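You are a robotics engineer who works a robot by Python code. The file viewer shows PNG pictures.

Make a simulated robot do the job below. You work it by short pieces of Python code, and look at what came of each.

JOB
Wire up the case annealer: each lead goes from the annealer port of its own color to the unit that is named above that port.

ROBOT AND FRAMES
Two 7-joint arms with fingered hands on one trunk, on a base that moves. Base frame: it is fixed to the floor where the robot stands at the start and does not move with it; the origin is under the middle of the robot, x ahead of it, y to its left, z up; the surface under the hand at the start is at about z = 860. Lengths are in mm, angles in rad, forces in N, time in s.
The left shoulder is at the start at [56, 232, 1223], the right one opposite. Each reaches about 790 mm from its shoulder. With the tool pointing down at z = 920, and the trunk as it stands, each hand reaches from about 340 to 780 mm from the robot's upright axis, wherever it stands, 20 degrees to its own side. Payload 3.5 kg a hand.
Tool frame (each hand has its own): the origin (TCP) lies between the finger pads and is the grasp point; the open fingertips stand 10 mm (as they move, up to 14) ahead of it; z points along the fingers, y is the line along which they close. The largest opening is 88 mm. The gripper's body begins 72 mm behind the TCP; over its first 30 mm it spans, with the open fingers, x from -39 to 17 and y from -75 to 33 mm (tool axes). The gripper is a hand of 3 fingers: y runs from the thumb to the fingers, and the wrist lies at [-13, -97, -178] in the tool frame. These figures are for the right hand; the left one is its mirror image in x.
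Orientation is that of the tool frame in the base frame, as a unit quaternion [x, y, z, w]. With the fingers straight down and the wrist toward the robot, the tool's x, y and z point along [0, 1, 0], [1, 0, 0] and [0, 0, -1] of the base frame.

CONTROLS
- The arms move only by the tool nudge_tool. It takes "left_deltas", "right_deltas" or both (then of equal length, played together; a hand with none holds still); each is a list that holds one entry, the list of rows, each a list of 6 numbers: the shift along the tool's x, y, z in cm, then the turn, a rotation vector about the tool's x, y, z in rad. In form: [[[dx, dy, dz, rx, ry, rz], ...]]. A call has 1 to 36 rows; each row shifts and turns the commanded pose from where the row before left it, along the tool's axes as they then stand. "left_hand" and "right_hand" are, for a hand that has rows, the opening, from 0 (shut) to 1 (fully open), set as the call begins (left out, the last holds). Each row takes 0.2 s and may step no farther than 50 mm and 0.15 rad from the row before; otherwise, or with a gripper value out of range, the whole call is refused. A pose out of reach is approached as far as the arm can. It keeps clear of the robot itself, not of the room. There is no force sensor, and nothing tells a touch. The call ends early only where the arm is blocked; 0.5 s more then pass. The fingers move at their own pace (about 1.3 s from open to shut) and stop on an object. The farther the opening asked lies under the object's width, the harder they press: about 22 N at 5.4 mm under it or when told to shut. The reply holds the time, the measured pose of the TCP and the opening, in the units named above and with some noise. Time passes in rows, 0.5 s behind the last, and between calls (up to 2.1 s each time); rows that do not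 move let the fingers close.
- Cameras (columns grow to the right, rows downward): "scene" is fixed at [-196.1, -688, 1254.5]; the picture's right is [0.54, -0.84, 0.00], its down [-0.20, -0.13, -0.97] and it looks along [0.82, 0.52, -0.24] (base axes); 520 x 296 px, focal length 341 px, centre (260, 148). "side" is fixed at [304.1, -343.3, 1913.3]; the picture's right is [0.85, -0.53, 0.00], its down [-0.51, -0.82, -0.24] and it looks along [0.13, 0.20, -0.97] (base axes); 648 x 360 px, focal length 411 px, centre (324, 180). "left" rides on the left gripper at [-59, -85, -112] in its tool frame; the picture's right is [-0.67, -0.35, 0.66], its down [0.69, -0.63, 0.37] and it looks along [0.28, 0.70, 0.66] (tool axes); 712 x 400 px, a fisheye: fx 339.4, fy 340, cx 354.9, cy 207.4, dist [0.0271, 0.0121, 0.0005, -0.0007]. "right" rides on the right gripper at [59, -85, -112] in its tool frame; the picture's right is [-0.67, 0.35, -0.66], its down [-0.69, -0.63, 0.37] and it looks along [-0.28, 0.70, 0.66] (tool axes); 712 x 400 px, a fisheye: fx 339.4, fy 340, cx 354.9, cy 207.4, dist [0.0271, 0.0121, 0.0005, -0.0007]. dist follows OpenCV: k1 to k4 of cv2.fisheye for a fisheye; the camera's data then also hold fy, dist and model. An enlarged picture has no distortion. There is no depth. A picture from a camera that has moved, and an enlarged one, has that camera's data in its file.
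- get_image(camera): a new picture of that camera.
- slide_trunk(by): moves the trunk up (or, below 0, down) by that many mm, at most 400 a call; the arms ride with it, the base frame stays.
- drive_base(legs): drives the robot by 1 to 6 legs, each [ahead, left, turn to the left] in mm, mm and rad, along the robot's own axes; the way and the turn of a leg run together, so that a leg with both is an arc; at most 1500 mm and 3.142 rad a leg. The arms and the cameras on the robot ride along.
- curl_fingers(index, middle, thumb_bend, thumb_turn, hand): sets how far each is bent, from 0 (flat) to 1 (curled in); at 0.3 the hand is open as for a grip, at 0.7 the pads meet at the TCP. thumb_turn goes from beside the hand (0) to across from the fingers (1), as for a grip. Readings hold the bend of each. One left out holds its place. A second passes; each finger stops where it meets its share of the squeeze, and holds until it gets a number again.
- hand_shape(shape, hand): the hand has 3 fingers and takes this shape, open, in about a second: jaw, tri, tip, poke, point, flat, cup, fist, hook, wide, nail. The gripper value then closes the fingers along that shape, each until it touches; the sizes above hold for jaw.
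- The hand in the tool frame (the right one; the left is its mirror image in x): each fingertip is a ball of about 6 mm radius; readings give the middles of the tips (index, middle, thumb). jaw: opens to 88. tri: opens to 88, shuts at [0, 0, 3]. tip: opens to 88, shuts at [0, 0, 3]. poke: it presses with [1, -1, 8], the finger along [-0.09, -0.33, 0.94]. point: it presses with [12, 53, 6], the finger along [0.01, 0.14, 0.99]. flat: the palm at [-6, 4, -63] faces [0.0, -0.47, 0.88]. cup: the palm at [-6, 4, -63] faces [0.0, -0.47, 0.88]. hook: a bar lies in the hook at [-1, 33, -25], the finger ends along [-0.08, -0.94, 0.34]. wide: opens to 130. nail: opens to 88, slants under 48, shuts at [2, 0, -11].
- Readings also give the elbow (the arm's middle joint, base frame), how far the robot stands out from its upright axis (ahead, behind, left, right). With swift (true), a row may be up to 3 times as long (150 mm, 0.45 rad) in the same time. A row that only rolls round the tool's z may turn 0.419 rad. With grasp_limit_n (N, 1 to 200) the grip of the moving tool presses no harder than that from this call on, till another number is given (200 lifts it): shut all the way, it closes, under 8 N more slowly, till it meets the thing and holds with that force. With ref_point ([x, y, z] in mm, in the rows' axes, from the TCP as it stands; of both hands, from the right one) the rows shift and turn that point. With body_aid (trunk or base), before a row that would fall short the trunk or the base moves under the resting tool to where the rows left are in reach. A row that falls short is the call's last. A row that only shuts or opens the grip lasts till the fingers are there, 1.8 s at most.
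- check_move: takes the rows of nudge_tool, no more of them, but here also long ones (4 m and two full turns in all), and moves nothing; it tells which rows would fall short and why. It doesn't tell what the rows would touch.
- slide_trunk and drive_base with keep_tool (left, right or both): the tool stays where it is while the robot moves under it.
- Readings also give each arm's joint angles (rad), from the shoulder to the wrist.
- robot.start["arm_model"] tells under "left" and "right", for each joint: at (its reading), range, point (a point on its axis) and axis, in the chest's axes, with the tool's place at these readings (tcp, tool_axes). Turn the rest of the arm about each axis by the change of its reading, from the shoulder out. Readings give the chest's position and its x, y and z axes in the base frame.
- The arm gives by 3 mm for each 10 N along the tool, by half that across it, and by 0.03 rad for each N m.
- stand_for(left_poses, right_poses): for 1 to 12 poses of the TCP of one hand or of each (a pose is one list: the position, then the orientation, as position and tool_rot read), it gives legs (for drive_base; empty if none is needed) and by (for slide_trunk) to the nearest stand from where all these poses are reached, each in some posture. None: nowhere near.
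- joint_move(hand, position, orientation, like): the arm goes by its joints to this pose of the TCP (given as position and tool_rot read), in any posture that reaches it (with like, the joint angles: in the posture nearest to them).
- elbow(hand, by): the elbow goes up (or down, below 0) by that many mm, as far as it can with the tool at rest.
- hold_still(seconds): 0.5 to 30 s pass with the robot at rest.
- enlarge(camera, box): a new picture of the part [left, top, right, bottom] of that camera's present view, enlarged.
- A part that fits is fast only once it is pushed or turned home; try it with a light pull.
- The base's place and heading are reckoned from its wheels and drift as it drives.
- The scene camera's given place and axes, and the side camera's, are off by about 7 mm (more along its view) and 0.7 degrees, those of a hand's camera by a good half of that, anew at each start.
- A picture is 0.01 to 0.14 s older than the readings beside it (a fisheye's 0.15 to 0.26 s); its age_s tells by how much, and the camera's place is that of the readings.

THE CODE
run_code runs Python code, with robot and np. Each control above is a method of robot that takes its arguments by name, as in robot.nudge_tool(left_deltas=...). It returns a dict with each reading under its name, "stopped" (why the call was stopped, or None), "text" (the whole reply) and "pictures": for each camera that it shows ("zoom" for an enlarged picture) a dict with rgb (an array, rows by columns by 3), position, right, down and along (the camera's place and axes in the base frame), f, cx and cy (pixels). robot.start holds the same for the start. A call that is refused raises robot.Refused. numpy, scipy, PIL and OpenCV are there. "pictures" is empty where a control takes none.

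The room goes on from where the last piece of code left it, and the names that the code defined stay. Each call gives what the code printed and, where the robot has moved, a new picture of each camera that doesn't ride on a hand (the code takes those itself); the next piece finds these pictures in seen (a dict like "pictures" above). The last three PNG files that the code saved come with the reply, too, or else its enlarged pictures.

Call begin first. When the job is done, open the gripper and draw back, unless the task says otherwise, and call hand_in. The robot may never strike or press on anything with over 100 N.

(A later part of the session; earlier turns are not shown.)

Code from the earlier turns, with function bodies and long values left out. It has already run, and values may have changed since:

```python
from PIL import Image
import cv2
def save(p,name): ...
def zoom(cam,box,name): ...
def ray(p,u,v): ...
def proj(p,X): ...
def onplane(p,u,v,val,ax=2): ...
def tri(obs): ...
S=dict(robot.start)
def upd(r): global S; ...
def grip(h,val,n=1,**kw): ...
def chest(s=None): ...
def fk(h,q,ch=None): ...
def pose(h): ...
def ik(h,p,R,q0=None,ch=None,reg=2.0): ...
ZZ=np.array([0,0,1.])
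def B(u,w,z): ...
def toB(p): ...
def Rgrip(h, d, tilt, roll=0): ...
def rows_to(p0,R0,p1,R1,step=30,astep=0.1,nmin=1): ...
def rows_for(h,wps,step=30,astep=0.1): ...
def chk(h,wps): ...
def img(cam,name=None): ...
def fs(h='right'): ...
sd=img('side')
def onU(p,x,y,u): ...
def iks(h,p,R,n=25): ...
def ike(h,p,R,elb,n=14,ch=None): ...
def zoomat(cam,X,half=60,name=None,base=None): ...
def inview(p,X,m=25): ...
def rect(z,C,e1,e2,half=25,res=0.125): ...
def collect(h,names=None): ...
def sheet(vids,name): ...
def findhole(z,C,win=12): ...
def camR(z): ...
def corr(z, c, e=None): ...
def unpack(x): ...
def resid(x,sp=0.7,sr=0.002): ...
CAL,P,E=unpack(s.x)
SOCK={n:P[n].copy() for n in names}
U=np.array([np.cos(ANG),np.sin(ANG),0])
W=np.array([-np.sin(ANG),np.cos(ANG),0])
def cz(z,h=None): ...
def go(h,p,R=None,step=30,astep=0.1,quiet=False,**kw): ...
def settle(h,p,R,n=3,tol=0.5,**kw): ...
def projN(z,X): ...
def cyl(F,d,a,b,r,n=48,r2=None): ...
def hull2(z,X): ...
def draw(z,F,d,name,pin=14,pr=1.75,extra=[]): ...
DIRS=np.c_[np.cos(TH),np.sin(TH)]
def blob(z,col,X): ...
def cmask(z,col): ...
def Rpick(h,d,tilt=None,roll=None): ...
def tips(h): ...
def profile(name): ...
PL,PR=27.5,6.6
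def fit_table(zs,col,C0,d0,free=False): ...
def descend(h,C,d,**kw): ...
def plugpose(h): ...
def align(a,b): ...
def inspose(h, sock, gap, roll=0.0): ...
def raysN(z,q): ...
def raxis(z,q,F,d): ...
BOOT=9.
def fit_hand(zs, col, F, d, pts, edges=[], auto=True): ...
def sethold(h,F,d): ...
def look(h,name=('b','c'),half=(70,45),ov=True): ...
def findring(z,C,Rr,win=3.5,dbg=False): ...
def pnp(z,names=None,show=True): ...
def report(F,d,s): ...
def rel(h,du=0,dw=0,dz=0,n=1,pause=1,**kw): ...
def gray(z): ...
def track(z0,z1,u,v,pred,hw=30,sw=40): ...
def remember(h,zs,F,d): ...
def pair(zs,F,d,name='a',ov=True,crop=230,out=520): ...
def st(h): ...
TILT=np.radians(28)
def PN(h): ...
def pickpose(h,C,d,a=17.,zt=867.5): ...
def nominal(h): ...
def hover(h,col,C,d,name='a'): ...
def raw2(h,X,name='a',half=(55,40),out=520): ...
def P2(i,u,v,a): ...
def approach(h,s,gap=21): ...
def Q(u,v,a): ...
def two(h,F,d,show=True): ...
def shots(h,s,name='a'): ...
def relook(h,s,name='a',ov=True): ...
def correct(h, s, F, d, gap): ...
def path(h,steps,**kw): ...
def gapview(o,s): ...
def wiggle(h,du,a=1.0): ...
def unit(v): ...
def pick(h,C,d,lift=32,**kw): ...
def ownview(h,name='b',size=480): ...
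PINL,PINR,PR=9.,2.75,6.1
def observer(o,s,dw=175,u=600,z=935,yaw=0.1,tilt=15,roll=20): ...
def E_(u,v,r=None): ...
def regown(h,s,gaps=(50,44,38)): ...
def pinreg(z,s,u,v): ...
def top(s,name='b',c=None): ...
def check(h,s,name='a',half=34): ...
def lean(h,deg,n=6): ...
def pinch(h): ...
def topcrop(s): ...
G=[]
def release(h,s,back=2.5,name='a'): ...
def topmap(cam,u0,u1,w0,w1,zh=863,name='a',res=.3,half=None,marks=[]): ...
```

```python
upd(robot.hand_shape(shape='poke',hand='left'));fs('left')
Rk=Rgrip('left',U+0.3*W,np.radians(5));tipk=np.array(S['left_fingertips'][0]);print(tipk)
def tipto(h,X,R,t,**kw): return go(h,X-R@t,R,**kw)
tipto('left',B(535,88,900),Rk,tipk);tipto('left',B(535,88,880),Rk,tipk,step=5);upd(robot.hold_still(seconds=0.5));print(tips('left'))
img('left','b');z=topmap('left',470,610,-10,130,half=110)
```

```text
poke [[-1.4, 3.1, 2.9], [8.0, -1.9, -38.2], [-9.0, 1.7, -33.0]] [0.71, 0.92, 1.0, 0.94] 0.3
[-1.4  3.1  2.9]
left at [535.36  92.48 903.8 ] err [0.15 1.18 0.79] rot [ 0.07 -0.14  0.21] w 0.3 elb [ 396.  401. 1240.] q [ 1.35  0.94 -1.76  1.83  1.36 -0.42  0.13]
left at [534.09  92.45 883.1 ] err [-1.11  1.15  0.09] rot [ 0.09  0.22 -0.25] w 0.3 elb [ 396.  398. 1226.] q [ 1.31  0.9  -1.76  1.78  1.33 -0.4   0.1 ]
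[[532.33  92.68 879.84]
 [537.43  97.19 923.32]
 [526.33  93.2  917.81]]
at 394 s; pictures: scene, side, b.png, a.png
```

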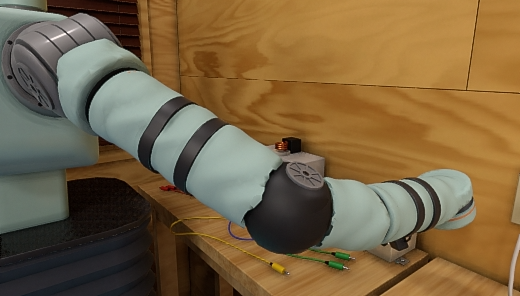

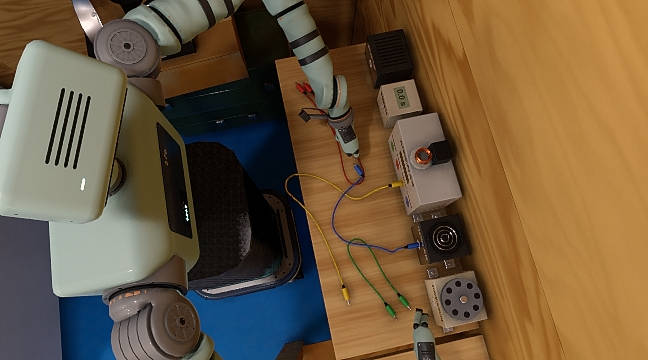

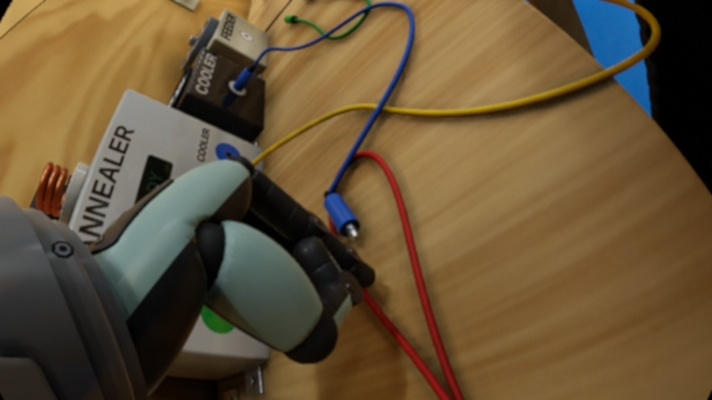

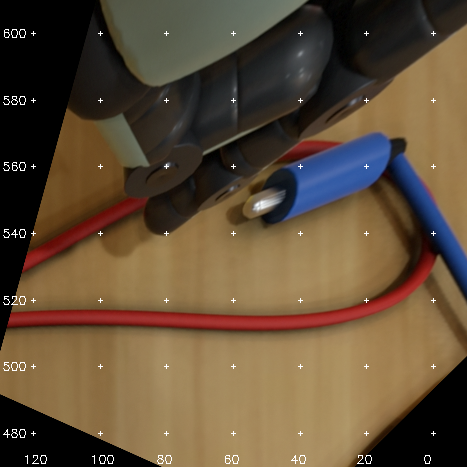

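```python
tipto('left',B(534,84,868),Rk,tipk,step=4);print(tips('left')[0])
tipto('left',B(580,78,868),Rk,tipk,step=6);print(tips('left')[0])
rel('left',-5,0,0);rel('left',0,0,50,n=3)
upd(robot.hand_shape(shape='nail',hand='left'));grip('left',0.28,n=1);fs('left')
go('left',B(555,50,925),Rgrip('left',W-0.1*U,TILT));upd(robot.hold_still(seconds=0.5))
z=topmap('left',470,610,-30,110,half=120)
```

```text
left at [534.19  86.63 872.  ] err [-0.02 -0.67  0.99] rot [-0.04 -0.18  0.31] w 0.3 elb [ 396.  396. 1210.] q [ 1.27  0.88 -1.74  1.76  1.26 -0.41  0.15]
[532.36  86.48 868.42]
left at [581.73  80.84 868.6 ] err [ 1.53 -0.46 -2.41] rot [-0.17 -0.1  -0.26] w 0.3 elb [ 411.  364. 1216.] q [ 1.33  0.78 -1.77  1.54  1.73 -0.37 -0.29]
[580.71  80.63 865.6 ]
nail [[-1.7, 18.0, -10.9], [8.0, -3.1, -38.7], [-1.3, -18.5, -11.8]] [0.7, 0.93, 0.5, 1.0] 24.5
left at [554.78  48.47 926.7 ] err [-0.22 -1.53  1.7 ] rot [ 0.13  0.04 -0.19] w 25.3 elb [ 444.  226. 1221.] q [ 1.49  0.34 -1.71  1.6   1.54 -2.06  2.33]
at 406 s; pictures: scene, side, a.png
```

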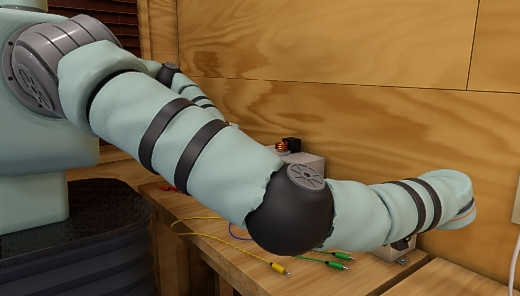

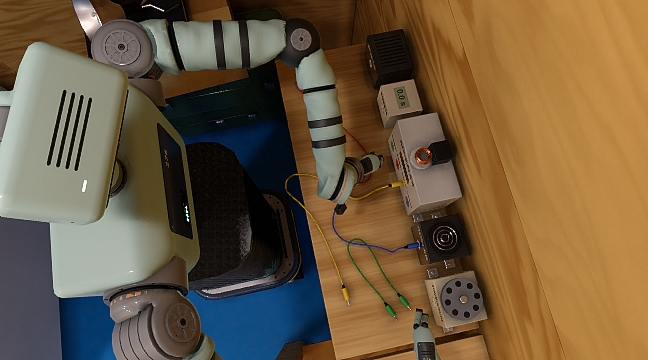

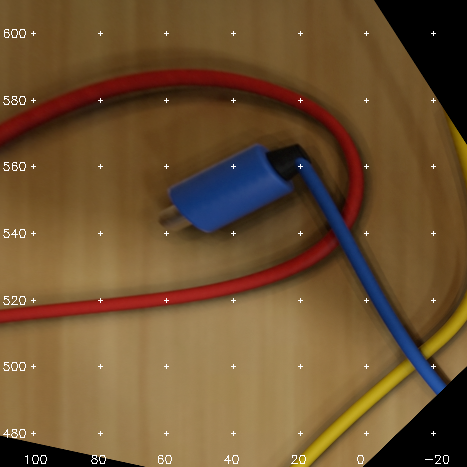

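```python
C,d=fit_table([z],'b',B(549,41,867),unit(W-.5*U))
C,d=hover('left','b',C,d)
grip('left',0.24,n=2)
pick('left',C+1.0*np.cross(d,ZZ),d,zt=867.0);ownview('left');
```

```text
plug b [550.94  36.67 867.2 ] dir [-0.47  0.88  0.  ] L,r 27.5 6.01 rms 0.08
left at [564.87  35.65 904.8 ] err [1.05 1.33 1.51] rot [-0.18 -0.29  0.35] w 25.3 elb [ 432.  173. 1196.] q [ 1.47  0.15 -1.72  1.21  1.79 -2.15  2.53]
plug b [540.93   9.01 867.2 ] dir [0.23 0.97 0.  ] L,r 27.6 20.32 rms 2.21
at pick, err [-0.44 -0.92  1.71] tips z [868.01 868.77] elb [ 431.48  213.55 1174.5 ]
nail [[-1.4, 15.0, -11.5], [8.1, -2.7, -42.1], [-2.6, -8.0, -12.1]] [0.72, 0.95, 0.51, 1.0] 17.2
nail [[-3.1, 5.6, -9.6], [7.1, -3.4, -40.7], [-2.7, -5.2, -11.9]] [0.75, 0.93, 0.56, 1.0] 0.0
at 419 s; pictures: scene, side, a.png, b.png
```

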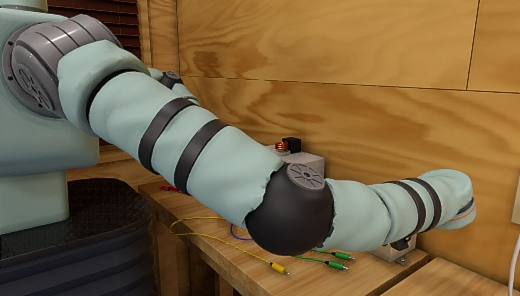

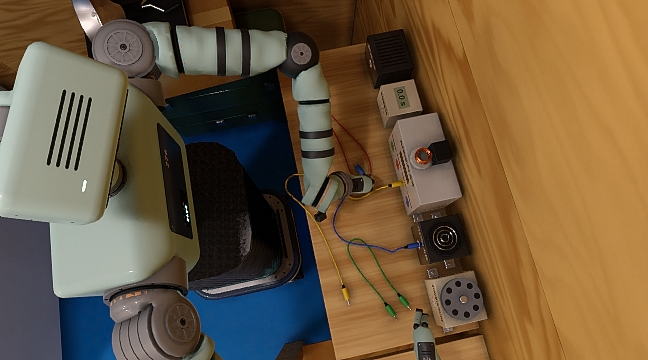

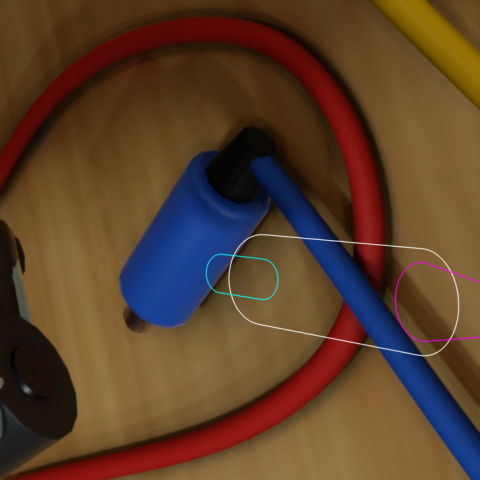

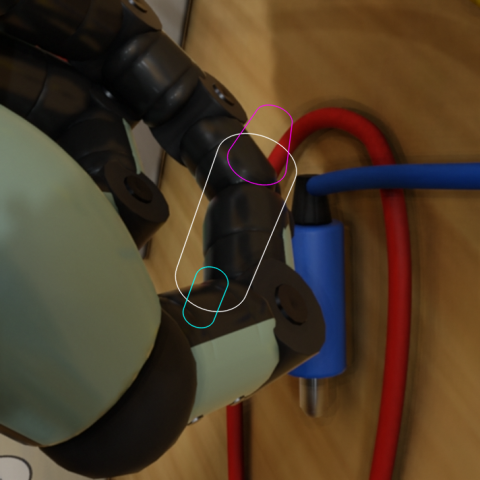

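```python
def blob(z,col,X):
    m=cmask(z,col);sc_=z['f']/((X-z['position'])@z['along']);c=proj(z,X)
    k=int(3.4*sc_)*2+1;core=cv2.morphologyEx(m,cv2.MORPH_OPEN,cv2.getStructuringElement(cv2.MORPH_ELLIPSE,(k,k)))
    n,lab,st_,cen=cv2.connectedComponentsWithStats(core);best=min(range(1,n),key=lambda i:np.linalg.norm(cen[i]-c))
    k=int(1.2*sc_)*2+1;mm=cv2.dilate((lab==best).astype(np.uint8),cv2.getStructuringElement(cv2.MORPH_ELLIPSE,(k,k)))&m
    yy,xx=np.nonzero(mm);return np.c_[xx,yy].astype(float)
_ft=fit_table
def fit_table(zs,col,C0,d0,free=False):
    C,d=_ft(zs,col,C0,d0,free)
    z=zs[0];s_=(blob(z,col,C0)@DIRS.T).max(0);m=(projN(z,cyl(C,d,-PL/2,PL/2,PR))@DIRS.T).max(0)
    bad=np.abs(m-s_).mean()/z['f']*((C-z['position'])@z['along'])
    if bad>0.9:
        draw(z,C+d*PL/2,d,'a');raise RuntimeError('bad plug fit %.2f'%bad)
    return C,d
grip('left',0.28,n=2,grasp_limit_n=20);fs('left')
go('left',B(555,50,925),Rgrip('left',W-0.1*U,TILT));upd(robot.hold_still(seconds=0.5))
z=topmap('left',470,610,-30,110,half=120)
```

```text
nail [[-0.7, 18.4, -9.5], [6.4, -3.1, -39.8], [-0.6, -19.0, -11.4]] [0.7, 0.93, 0.5, 1.0] 24.4
left at [555.49  49.15 925.5 ] err [ 0.49 -0.85  0.5 ] rot [-0.13  0.1  -0.34] w 24.6 elb [ 443.  227. 1219.] q [ 1.5   0.34 -1.74  1.6   1.53 -2.03  2.33]
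at 422 s; pictures: scene, side, a.png
```

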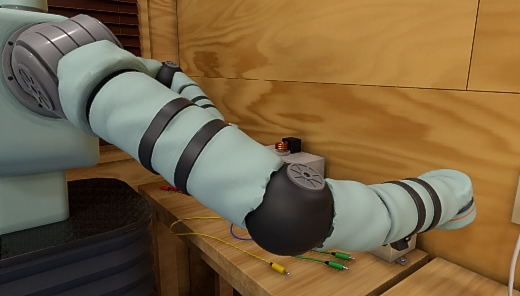

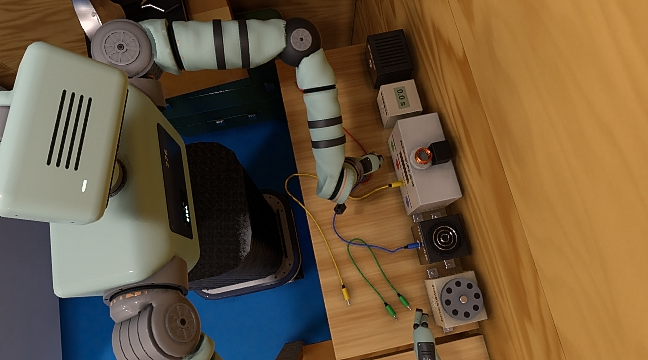

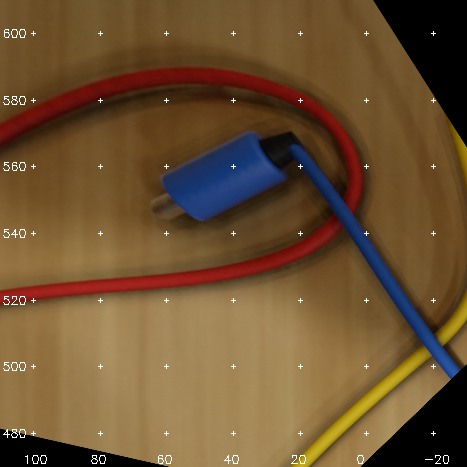

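```python
C,d=fit_table([z],'b',B(553,40,867),unit(W-.5*U))
C,d=hover('left','b',C,d)
grip('left',0.24,n=2)
pick('left',C+1.0*np.cross(d,ZZ),d,zt=867.0);ownview('left');
```

```text
plug b [554.29  38.62 867.2 ] dir [-0.46  0.89  0.  ] L,r 27.5 5.99 rms 0.08
left at [565.53  34.72 902.9 ] err [-1.63 -1.52 -0.39] rot [-0.06 -0.13  0.1 ] w 24.6 elb [ 432.  173. 1199.] q [ 1.48  0.14 -1.74  1.2   1.79 -2.12  2.5 ]
plug b [553.59  38.12 867.2 ] dir [-0.44  0.9   0.  ] L,r 27.5 5.9 rms 0.23
Traceback (most recent call last):
  File "code85", line 3, in <module>
    C,d=hover('left','b',C,d)
        ~~~~~^^^^^^^^^^^^^^^^
  File "code43", line 15, in hover
    z=cz(zoomat(h,C,65));C,d=fit_table([z],col,C,d);Image.fromarray(cv2.resize(draw(z,C+d*PL/2,d,None,pin=PINL,pr=PINR),(480,480),interpolation=cv2.INTER_AREA)).save(name+'.png');return C,d
                             ~~~~~~~~~^^^^^^^^^^^^^
  File "code84", line 14, in fit_table
    draw(z,C+d*PL/2,d,'a');raise RuntimeError('bad plug fit %.2f'%bad)
                           ^^^^^^^^^^^^^^^^^^^^^^^^^^^^^^^^^^^^^^^^^^^
RuntimeError: bad plug fit 1.06
at 423 s; pictures: scene, side, a.png
```

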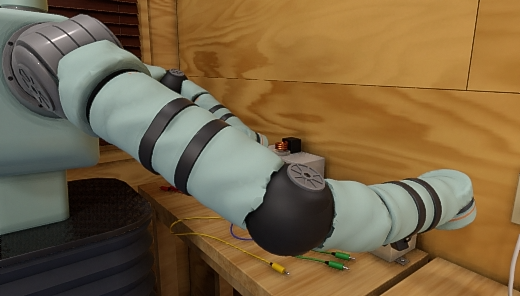

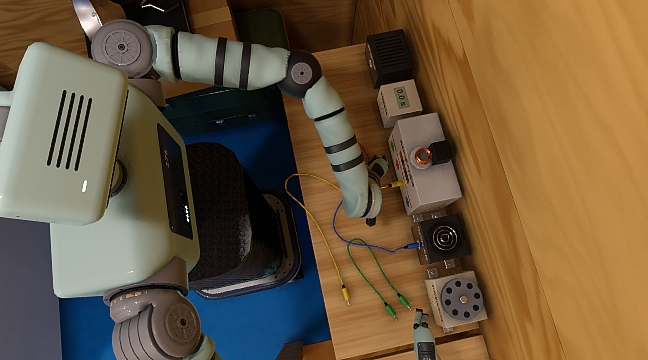

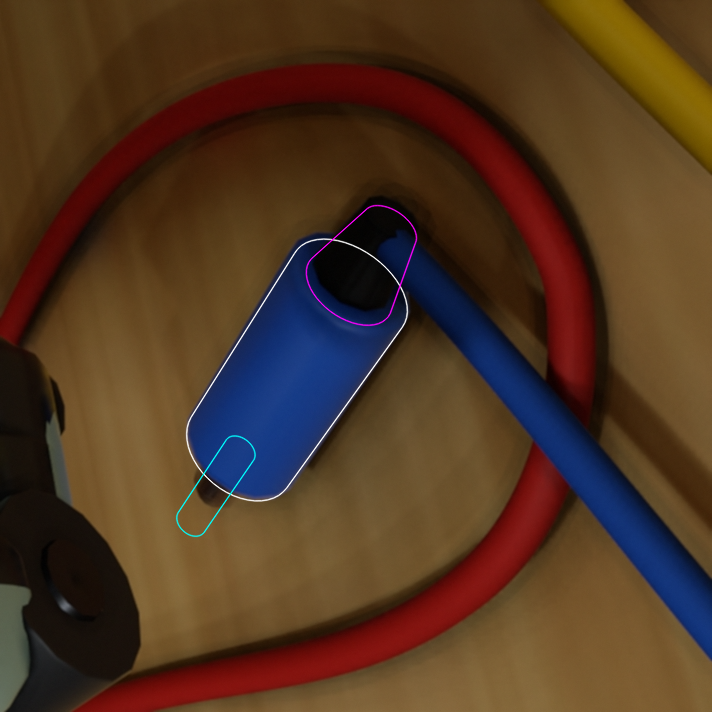

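```python
C=B(553.9,38.3,867);d=unit(-.45*U+.89*W)
grip('left',0.24,n=2)
pick('left',C+1.0*np.cross(d,ZZ),d,zt=867.0);ownview('left');
```

```text
at pick, err [ 1.3  -1.   -0.29] tips z [866.18 866.61] elb [ 425.74  171.13 1174.7 ]
nail [[-3.2, 9.0, -11.4], [6.8, -2.8, -45.6], [-1.6, -11.9, -12.3]] [0.74, 0.97, 0.5, 1.0] 10.3
nail [[-2.5, 9.5, -9.9], [7.4, -3.3, -46.0], [-1.5, -12.9, -12.3]] [0.74, 0.98, 0.5, 1.0] 8.8
at 431 s; pictures: scene, side, b.png
```

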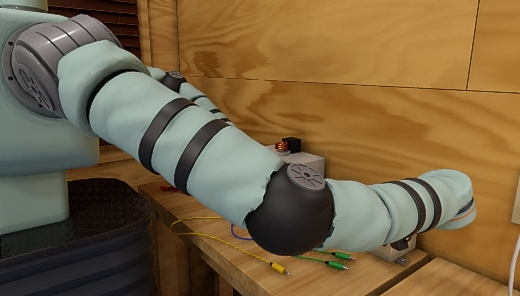

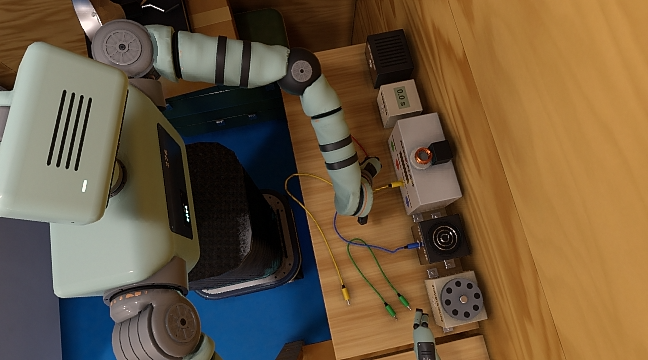

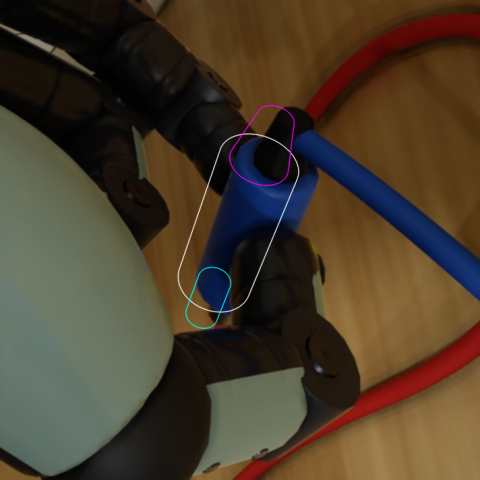

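```python
grip('left',0.0,n=3,grasp_limit_n=20)
go('left',B(545,20,935),Rgrip('left',W+0.2*U,TILT),step=20)
go('left',B(555,-50,935),Rgrip('left',U+0.3*W,TILT),step=20)
go('left',B(580,-75,915),Rgrip('left',U,TILT),step=20)
observer('right','b',dw=180,z=945)
zs=approach('left','b',20);zt=top('b')
```

```text
left at [545.77  18.26 934.9 ] err [ 0.77 -1.74 -0.1 ] rot [ 0.12  0.13 -0.03] w 7.6 elb [ 448.  226. 1228.] q [ 1.52  0.34 -1.73  1.72  1.36 -1.93  2.13]
left at [555.42 -50.06 934.  ] err [ 0.42 -0.06 -1.  ] rot [-0.01 -0.4   0.08] w 7.4 elb [ 442.  267. 1249.] q [ 1.54  0.5  -1.81  1.8   0.67 -0.89  1.08]
left at [578.06 -74.27 915.9 ] err [-1.94  0.73  0.9 ] rot [-0.42  0.56 -0.13] w 7.6 elb [ 445.  247. 1254.] q [ 1.6   0.43 -1.93  1.57  0.62 -0.39  0.73]
right at [ 601.27 -256.74  946.7 ] err [ 1.27 -1.55  1.7 ] rot [-0.07  0.01 -0.45] w 25.3 elb [ 267. -465. 1104.] q [ 0.52  0.96 -0.49  1.45  2.3  -1.17 -1.18]
left at [618.05 -75.36 891.4 ] err [0.6  0.13 0.56] rot [ 0.01  0.01 -0.07] w 7.5 elb [ 446.  219. 1244.] q [ 1.59  0.34 -2.01  1.33  0.64 -0.2   0.66]
nail [[-3.4, 7.9, -10.8], [7.0, -1.7, -49.1], [-3.9, -12.7, -12.4]] [0.74, 1.0, 0.5, 1.0] 7.2
pnp: no hole
pnp ['y*', 'b*'] [-0.34 -0.11 -0.05] [0.04 0.   0.06]
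0 boot end [407.66 177.03] tip [299.76 462.59]
1 boot end [896.74 101.51] tip [1101.01  402.45]
at 442 s; pictures: scene, side, a.png, b.png
```

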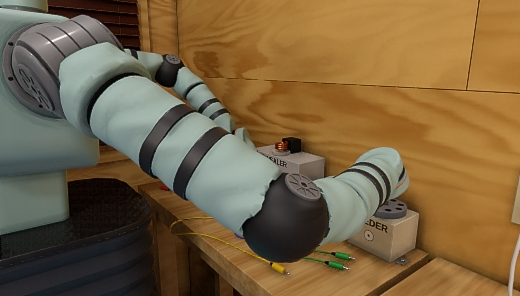

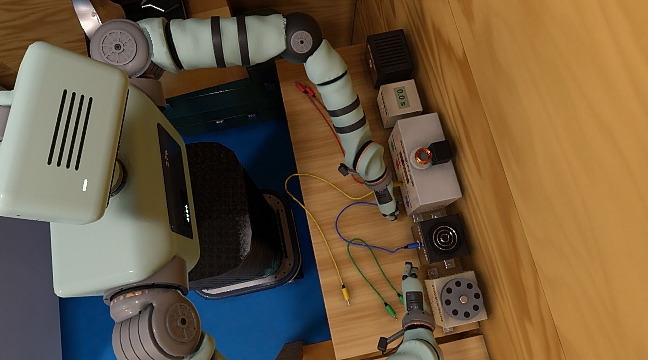

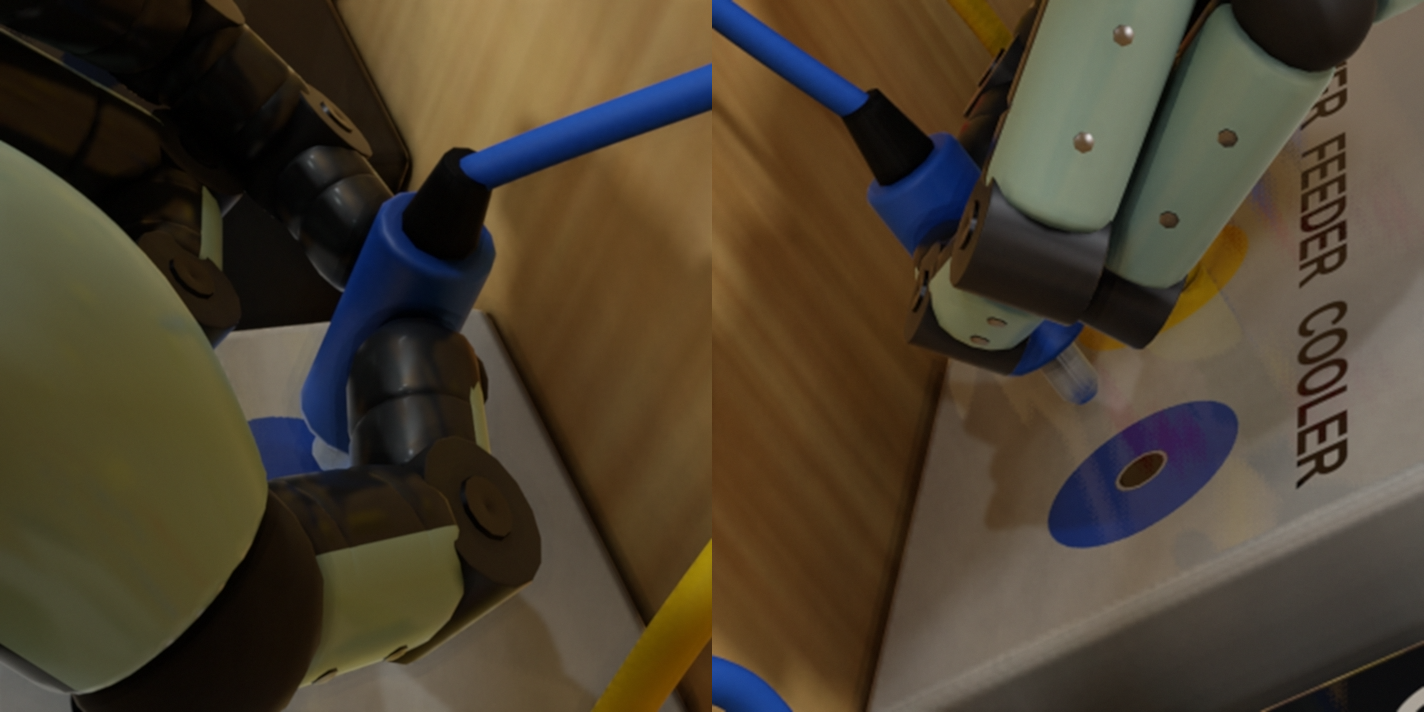

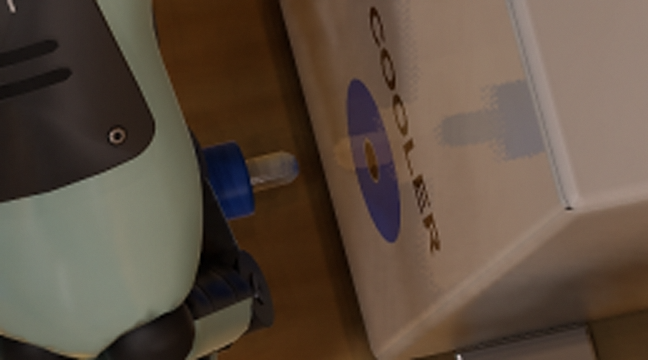

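```python
z3=pinreg(zt,'b',372,160)
pts=[Q(468,168,-PL-BOOT),Q(860,107,-PL-BOOT),Q(1086,396,PINL)];ed=[E_(342,290),E_(305,385),E_(482,290),E_(885,222),E_(970,155),E_(1050,378,2.75),E_(1087,360,2.75),(2,232,142,PR),(2,245,216,PR)]
F,d=fit_hand(zs+[z3],'b',*plugpose('left'),pts+[(2,299,165,PINL)]*2,ed,auto=False);report(F,d,'b');sethold('left',F,d)
pair(zs,F,d,'b',crop=280,out=400)
correct('left','b',F,d,13.5);print(S['left_joint angles']);st('left');check('left','b');
```

```text
fit F [626.15 -73.19 898.53] d [ 1.   -0.01  0.07] res [-1.27  4.17 -0.73 -0.87 -0.16 -1.16 -0.73 -0.16 -0.73 -0.16  0.78 -3.    2.46  0.26  3.31 -2.15 -0.21 -0.38  1.9 ] []
tip - hole (u,w,z) [-12.15   1.9   -0.87] yaw,pitch deg [-0.6  4.2] gap 21.1
hold (array([10.83, -2.04, -2.09]), array([0.92, 0.01, 0.4 ])) pitch 23.8 yaw 0.5
[1.691, 0.253, -2.171, 1.241, 0.747, -0.028, 0.684]
tcp [625.81 -78.28 893.6 ] plug by readings [array([634.86, -76.15, 899.87]), array([ 1.,  0., -0.])] w 7.0
pnp: no hole
top px/mm 5.92
at 444 s; pictures: scene, side, b.png, a.png
```

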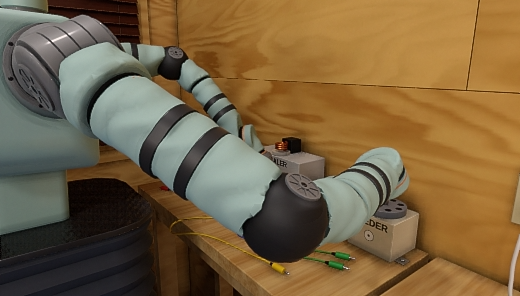

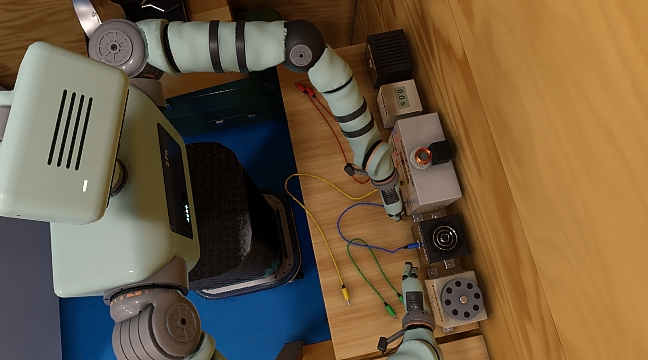

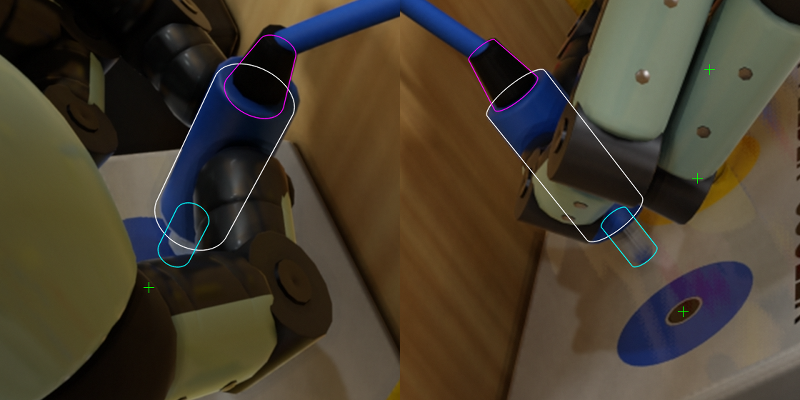

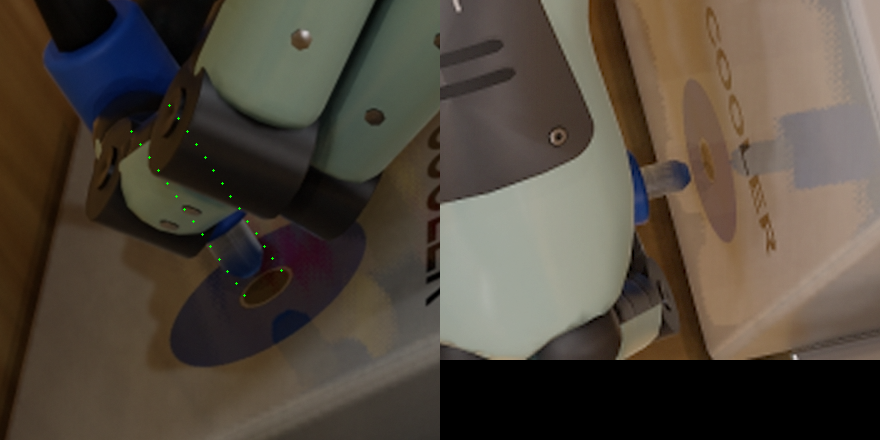

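```python
rel('left',-4,1.9,0,n=2)
upd(robot.elbow(hand='left',by=-70));print(S['left_joint angles'],toB(np.array(S['left_elbow'])));st('left')
rel('left',4.5,0,0,n=3);st('left');print(S['left_joint angles']);check('left','b');
```

```text
[1.375, 0.382, -1.655, 1.269, 1.351, -0.445, -0.201] [ 438.78  247.6  1186.9 ]
tcp [621.78 -76.56 892.6 ] plug by readings [array([630.81, -74.44, 898.9 ]), array([1., 0., 0.])] w 6.4
tcp [626.16 -77.19 892.7 ] plug by readings [array([635.21, -75.06, 898.97]), array([ 1.,  0., -0.])] w 6.4
[1.381, 0.377, -1.658, 1.248, 1.391, -0.436, -0.243]
pnp: no hole
top px/mm 5.92
at 448 s; pictures: scene, side, a.png
```

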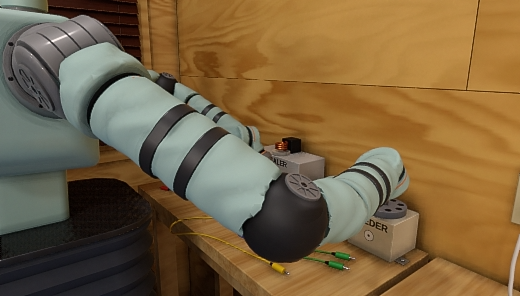

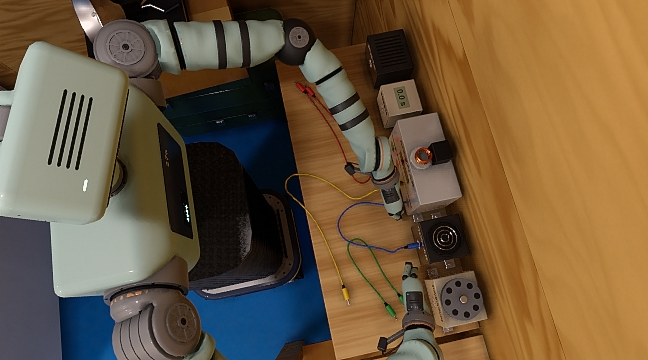

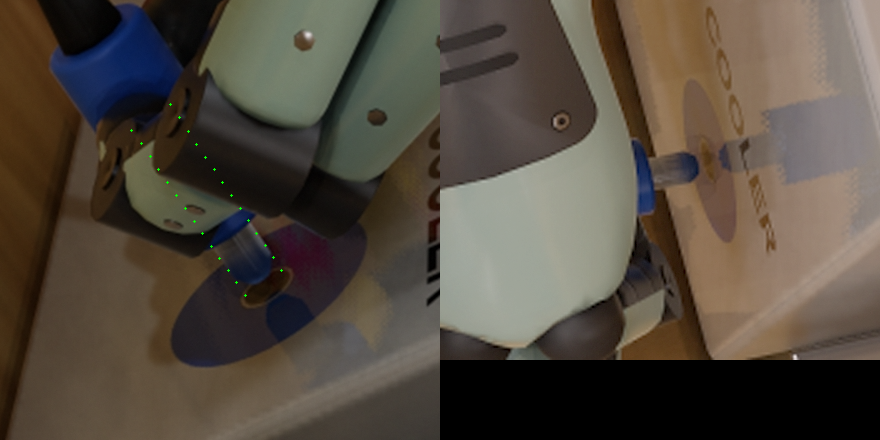

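```python
path('left',[(0.3,.6,-.6),(0,0,0),(1.5,0,0),(1.5,0,0),(1.5,0,0),(1.5,0,0),(0,0,0)]);print(pinch('left'));check('left','b');fs('left')
```

```text
[625.17 -74.75 903.32]
pnp: no hole
top px/mm 5.92
nail [[-3.7, 7.5, -10.3], [7.0, -1.7, -49.1], [-2.4, -11.0, -11.8]] [0.74, 1.0, 0.5, 1.0] 7.2
at 450 s; pictures: scene, side, a.png
```

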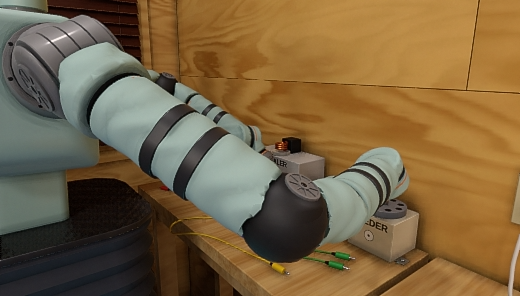

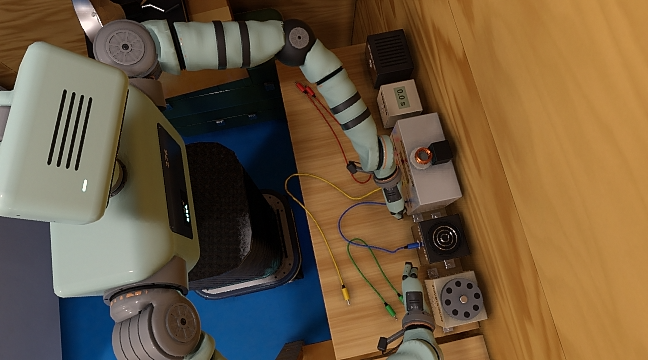

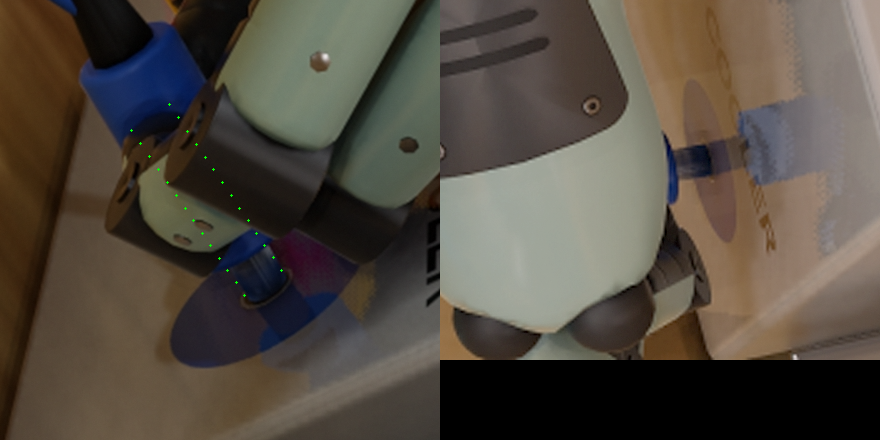

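```python
def seat(h,s,steps,dz=-.3,a=.7):
    G=[]
    for du in steps:
        rel(h,0,0,dz,pause=0);wiggle(h,du,a);print(du,pinch(h));G.append(topcrop(s))
    Image.fromarray(np.hstack(G)).save('b.png');fs(h)
rel('left',0,0,-.5)
seat('left','b',[2.5,2.5,2,1.7])
```

```text
2.5 [627.54 -76.35 902.11]
2.5 [627.45 -75.73 902.02]
2 [629.93 -77.59 900.92]
1.7 [632.13 -75.51 900.8 ]
nail [[-3.0, 8.6, -11.2], [7.0, -1.7, -49.1], [-2.7, -10.6, -12.1]] [0.74, 1.0, 0.5, 1.0] 7.2
at 464 s; pictures: scene, side, b.png
```

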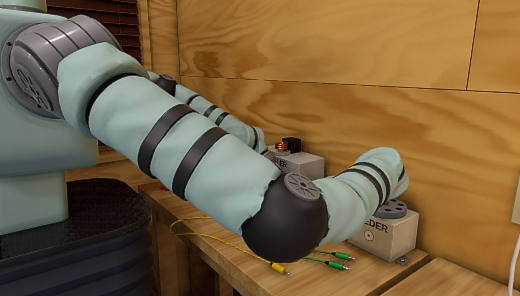

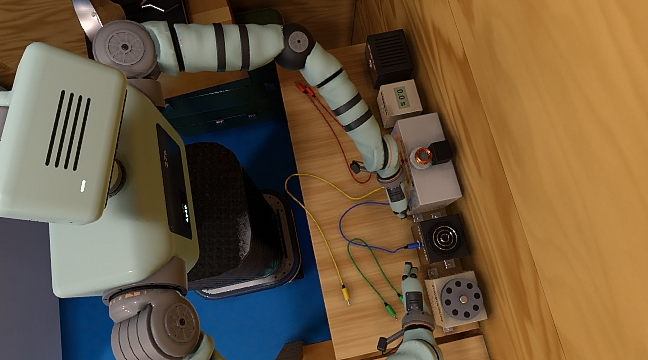

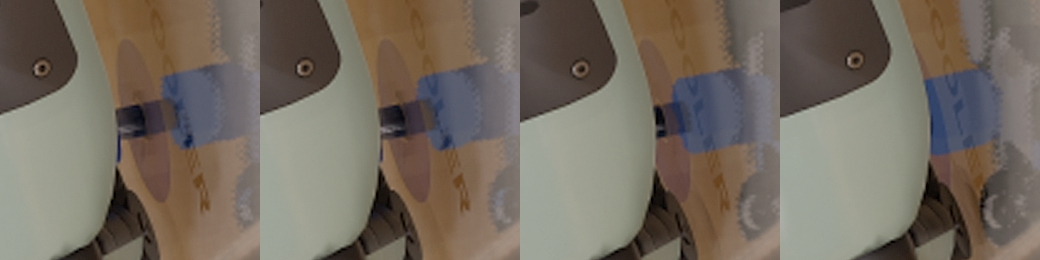

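```python
seat('left','b',[1.5])
release('left','b')
go('left',B(540,150,990),Rgrip('left',U+0.6*W,TILT))
go('left',B(500,290,970),Rgrip('left',W+0.2*U,np.radians(20)));upd(robot.hold_still(seconds=0.5))
z=topmap('left',400,600,170,350,name='c',half=150)
```

```text
1.5 [633.11 -75.04 901.49]
nail [[-3.0, 8.6, -11.2], [7.0, -1.7, -49.1], [-2.7, -10.6, -12.1]] [0.74, 1.0, 0.5, 1.0] 7.2
[632.16 -75.29 900.4 ]
left at [537.83 152.34 989.6 ] err [-2.17  2.34 -0.4 ] rot [0.07 0.14 0.42] w 24.4 elb [ 346.  463. 1237.] q [ 1.18  1.17 -1.43  2.26  0.8  -1.08  0.85]
left at [500.76 289.   967.7 ] err [ 0.76 -1.   -2.3 ] rot [-0.09 -0.37 -0.16] w 24.4 elb [ 282.  505. 1241.] q [ 0.98  1.39 -1.35  2.36  0.89 -1.5   1.61]
at 480 s; pictures: scene, side, b.png, a.png, c.png
```

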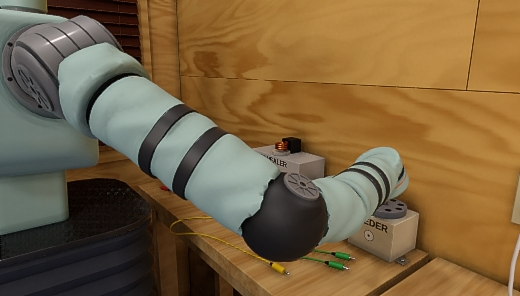

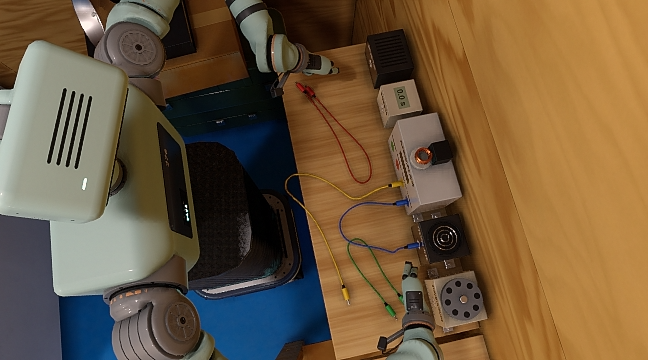

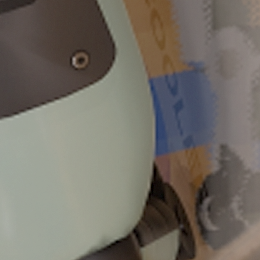

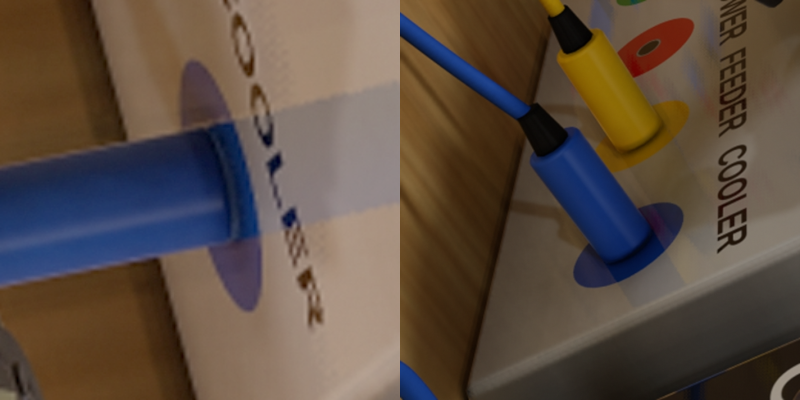

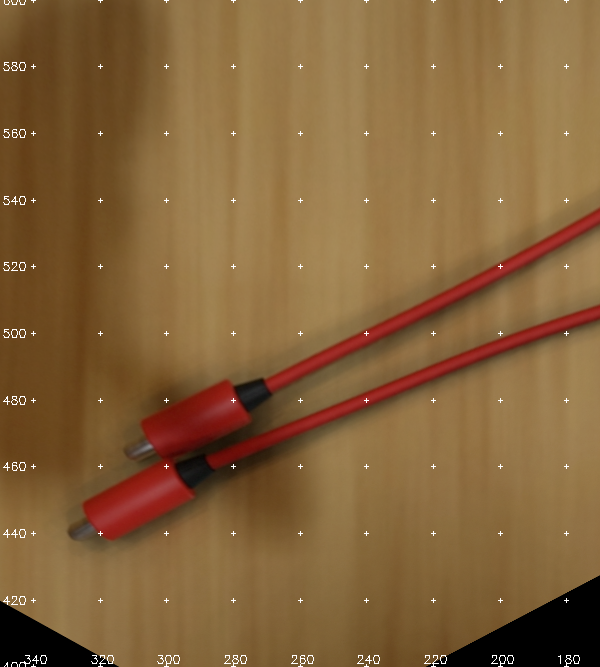

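```python
d=unit(-.45*U+.89*W);C=B(447,308,867)
p,R=pickpose('left',C,d,a=9)
print(chk('left',[(p+50*ZZ,R),(p,R)]))
go('left',p+45*ZZ+10*R[:,1],R);upd(robot.hold_still(seconds=0.5))
z=cz(zoomat('left',C+10*U-8*W,80,'a'))
for c in (C,B(471,291,867)): print(proj(z,c+d*PL/2),proj(z,c-d*(PL/2+9)))
```

```text
every row is in reach
left fingertips at the last pose, as now bent (base frame): [[542.0, 143.0, 868.0], [520.0, 134.0, 899.0], [504.0, 139.0, 870.0]]
left at [448.45 318.38 906.  ] err [-2.36 -4.9   2.71] rot [-0.23 -0.03 -0.04] w 24.4 elb [ 318.  472. 1175.] q [ 0.91  1.12 -1.44  2.22  1.36 -2.34  2.57]
[223.06 557.86] [353.64 345.69]
[251.52 333.81] [390.47  83.16]
at 482 s; pictures: scene, side, a.png
```

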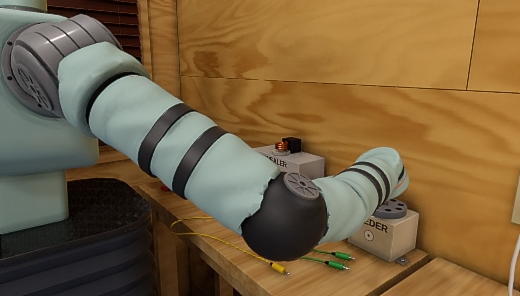

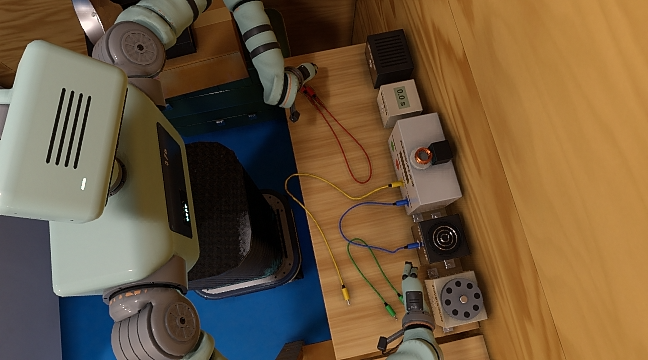

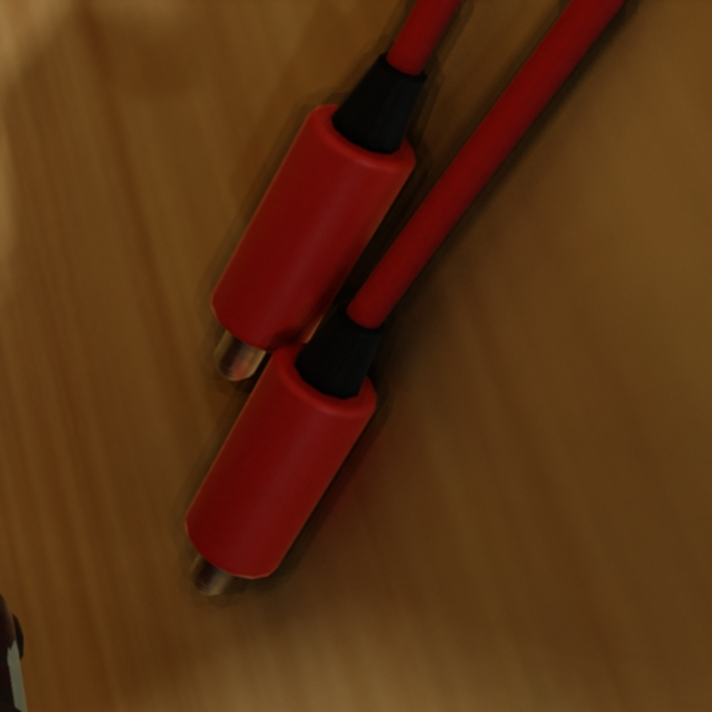

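```python
z2=dict(z);im=np.asarray(z['rgb']).astype(np.uint8).copy();cv2.fillPoly(im,[np.array([[0,0],[712,0],[712,345],[275,345],[240,400],[0,400]])],(0,0,0));z2['rgb']=im
PR=6.05
C,d=fit_table([z2],'r',C,d)
pick('left',C,d,zt=867.0,a=12);ownview('left');
```

```text
plug r [447.92 304.9  867.2 ] dir [-0.38  0.93  0.  ] L,r 27.5 6.1 rms 0.29
at pick, err [0.85 0.48 0.01] tips z [866.79 867.96] elb [ 309.38  459.85 1146.4 ]
nail [[-2.9, 9.5, -11.1], [7.0, -2.9, -43.7], [-1.7, -12.1, -11.8]] [0.74, 0.97, 0.5, 1.0] 11.7
nail [[-2.9, 9.5, -11.1], [7.4, -3.0, -45.1], [-1.7, -14.1, -12.1]] [0.74, 0.97, 0.5, 1.0] 10.3
at 490 s; pictures: scene, side, b.png
```

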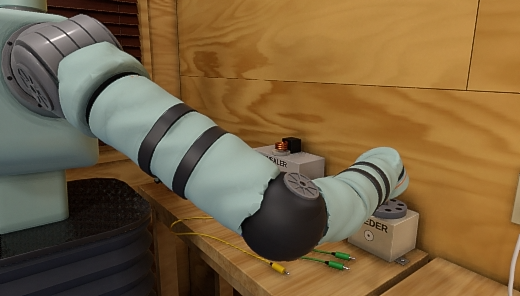

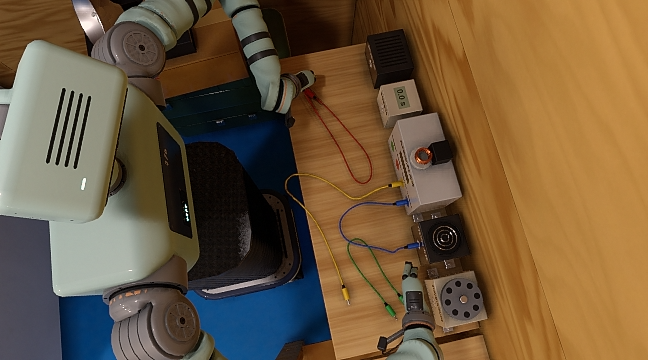

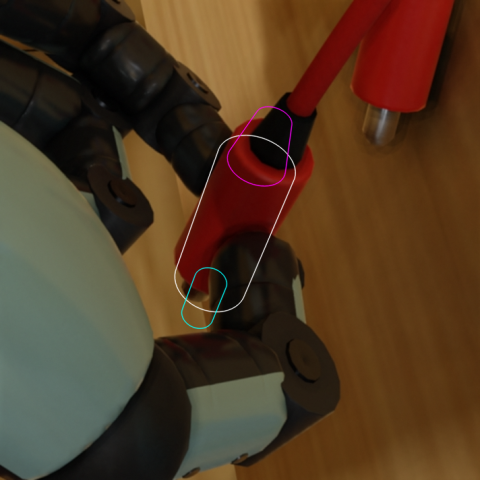

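```python
def place(h,Cp,dp,a=17):
    p,R=pickpose(h,Cp,dp,a=a,zt=867)
    go(h,p+32*ZZ,R,step=15);go(h,p+8*ZZ,R,step=6,quiet=True);go(h,p+2.5*ZZ,R,step=3)
    grip(h,0.28,n=3,grasp_limit_n=20);rel(h,0,0,40,n=4)
Cp=B(555,295,867);dp=unit(W+0.35*U);place('left',Cp,dp,a=12)
C,d=hover('left','r',Cp,dp)
pick('left',C,d,zt=867.0);ownview('left');
```

```text
left at [559.66 305.22 893.5 ] err [1.43 1.91 3.71] rot [-0.11 -0.36  0.11] w 8.9 elb [ 319.  480. 1209.] q [ 1.03  1.21 -1.58  2.02  0.59 -1.26  1.48]
left at [559.19 302.71 861.  ] err [ 0.96 -0.61  0.71] rot [0.3  0.06 0.13] w 9.0 elb [ 324.  469. 1186.] q [ 0.98  1.14 -1.58  1.94  0.52 -1.24  1.49]
left at [561.4  284.36 901.7 ] err [-0.65  0.39 -1.59] rot [-0.25  0.25 -0.34] w 24.4 elb [ 328.  471. 1209.] q [ 1.05  1.17 -1.56  2.03  0.65 -1.32  1.48]
plug r [553.33 294.69 867.2 ] dir [0.41 0.91 0.  ] L,r 27.4 6.13 rms 0.28
Traceback (most recent call last):
  File "code95", line 7, in <module>
    C,d=hover('left','r',Cp,dp)
        ~~~~~^^^^^^^^^^^^^^^^^^
  File "code43", line 15, in hover
    z=cz(zoomat(h,C,65));C,d=fit_table([z],col,C,d);Image.fromarray(cv2.resize(draw(z,C+d*PL/2,d,None,pin=PINL,pr=PINR),(480,480),interpolation=cv2.INTER_AREA)).save(name+'.png');return C,d
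                             ~~~~~~~~~^^^^^^^^^^^^^
  File "code84", line 14, in fit_table
    draw(z,C+d*PL/2,d,'a');raise RuntimeError('bad plug fit %.2f'%bad)
                           ^^^^^^^^^^^^^^^^^^^^^^^^^^^^^^^^^^^^^^^^^^^
RuntimeError: bad plug fit 1.11
at 498 s; pictures: scene, side, a.png
```

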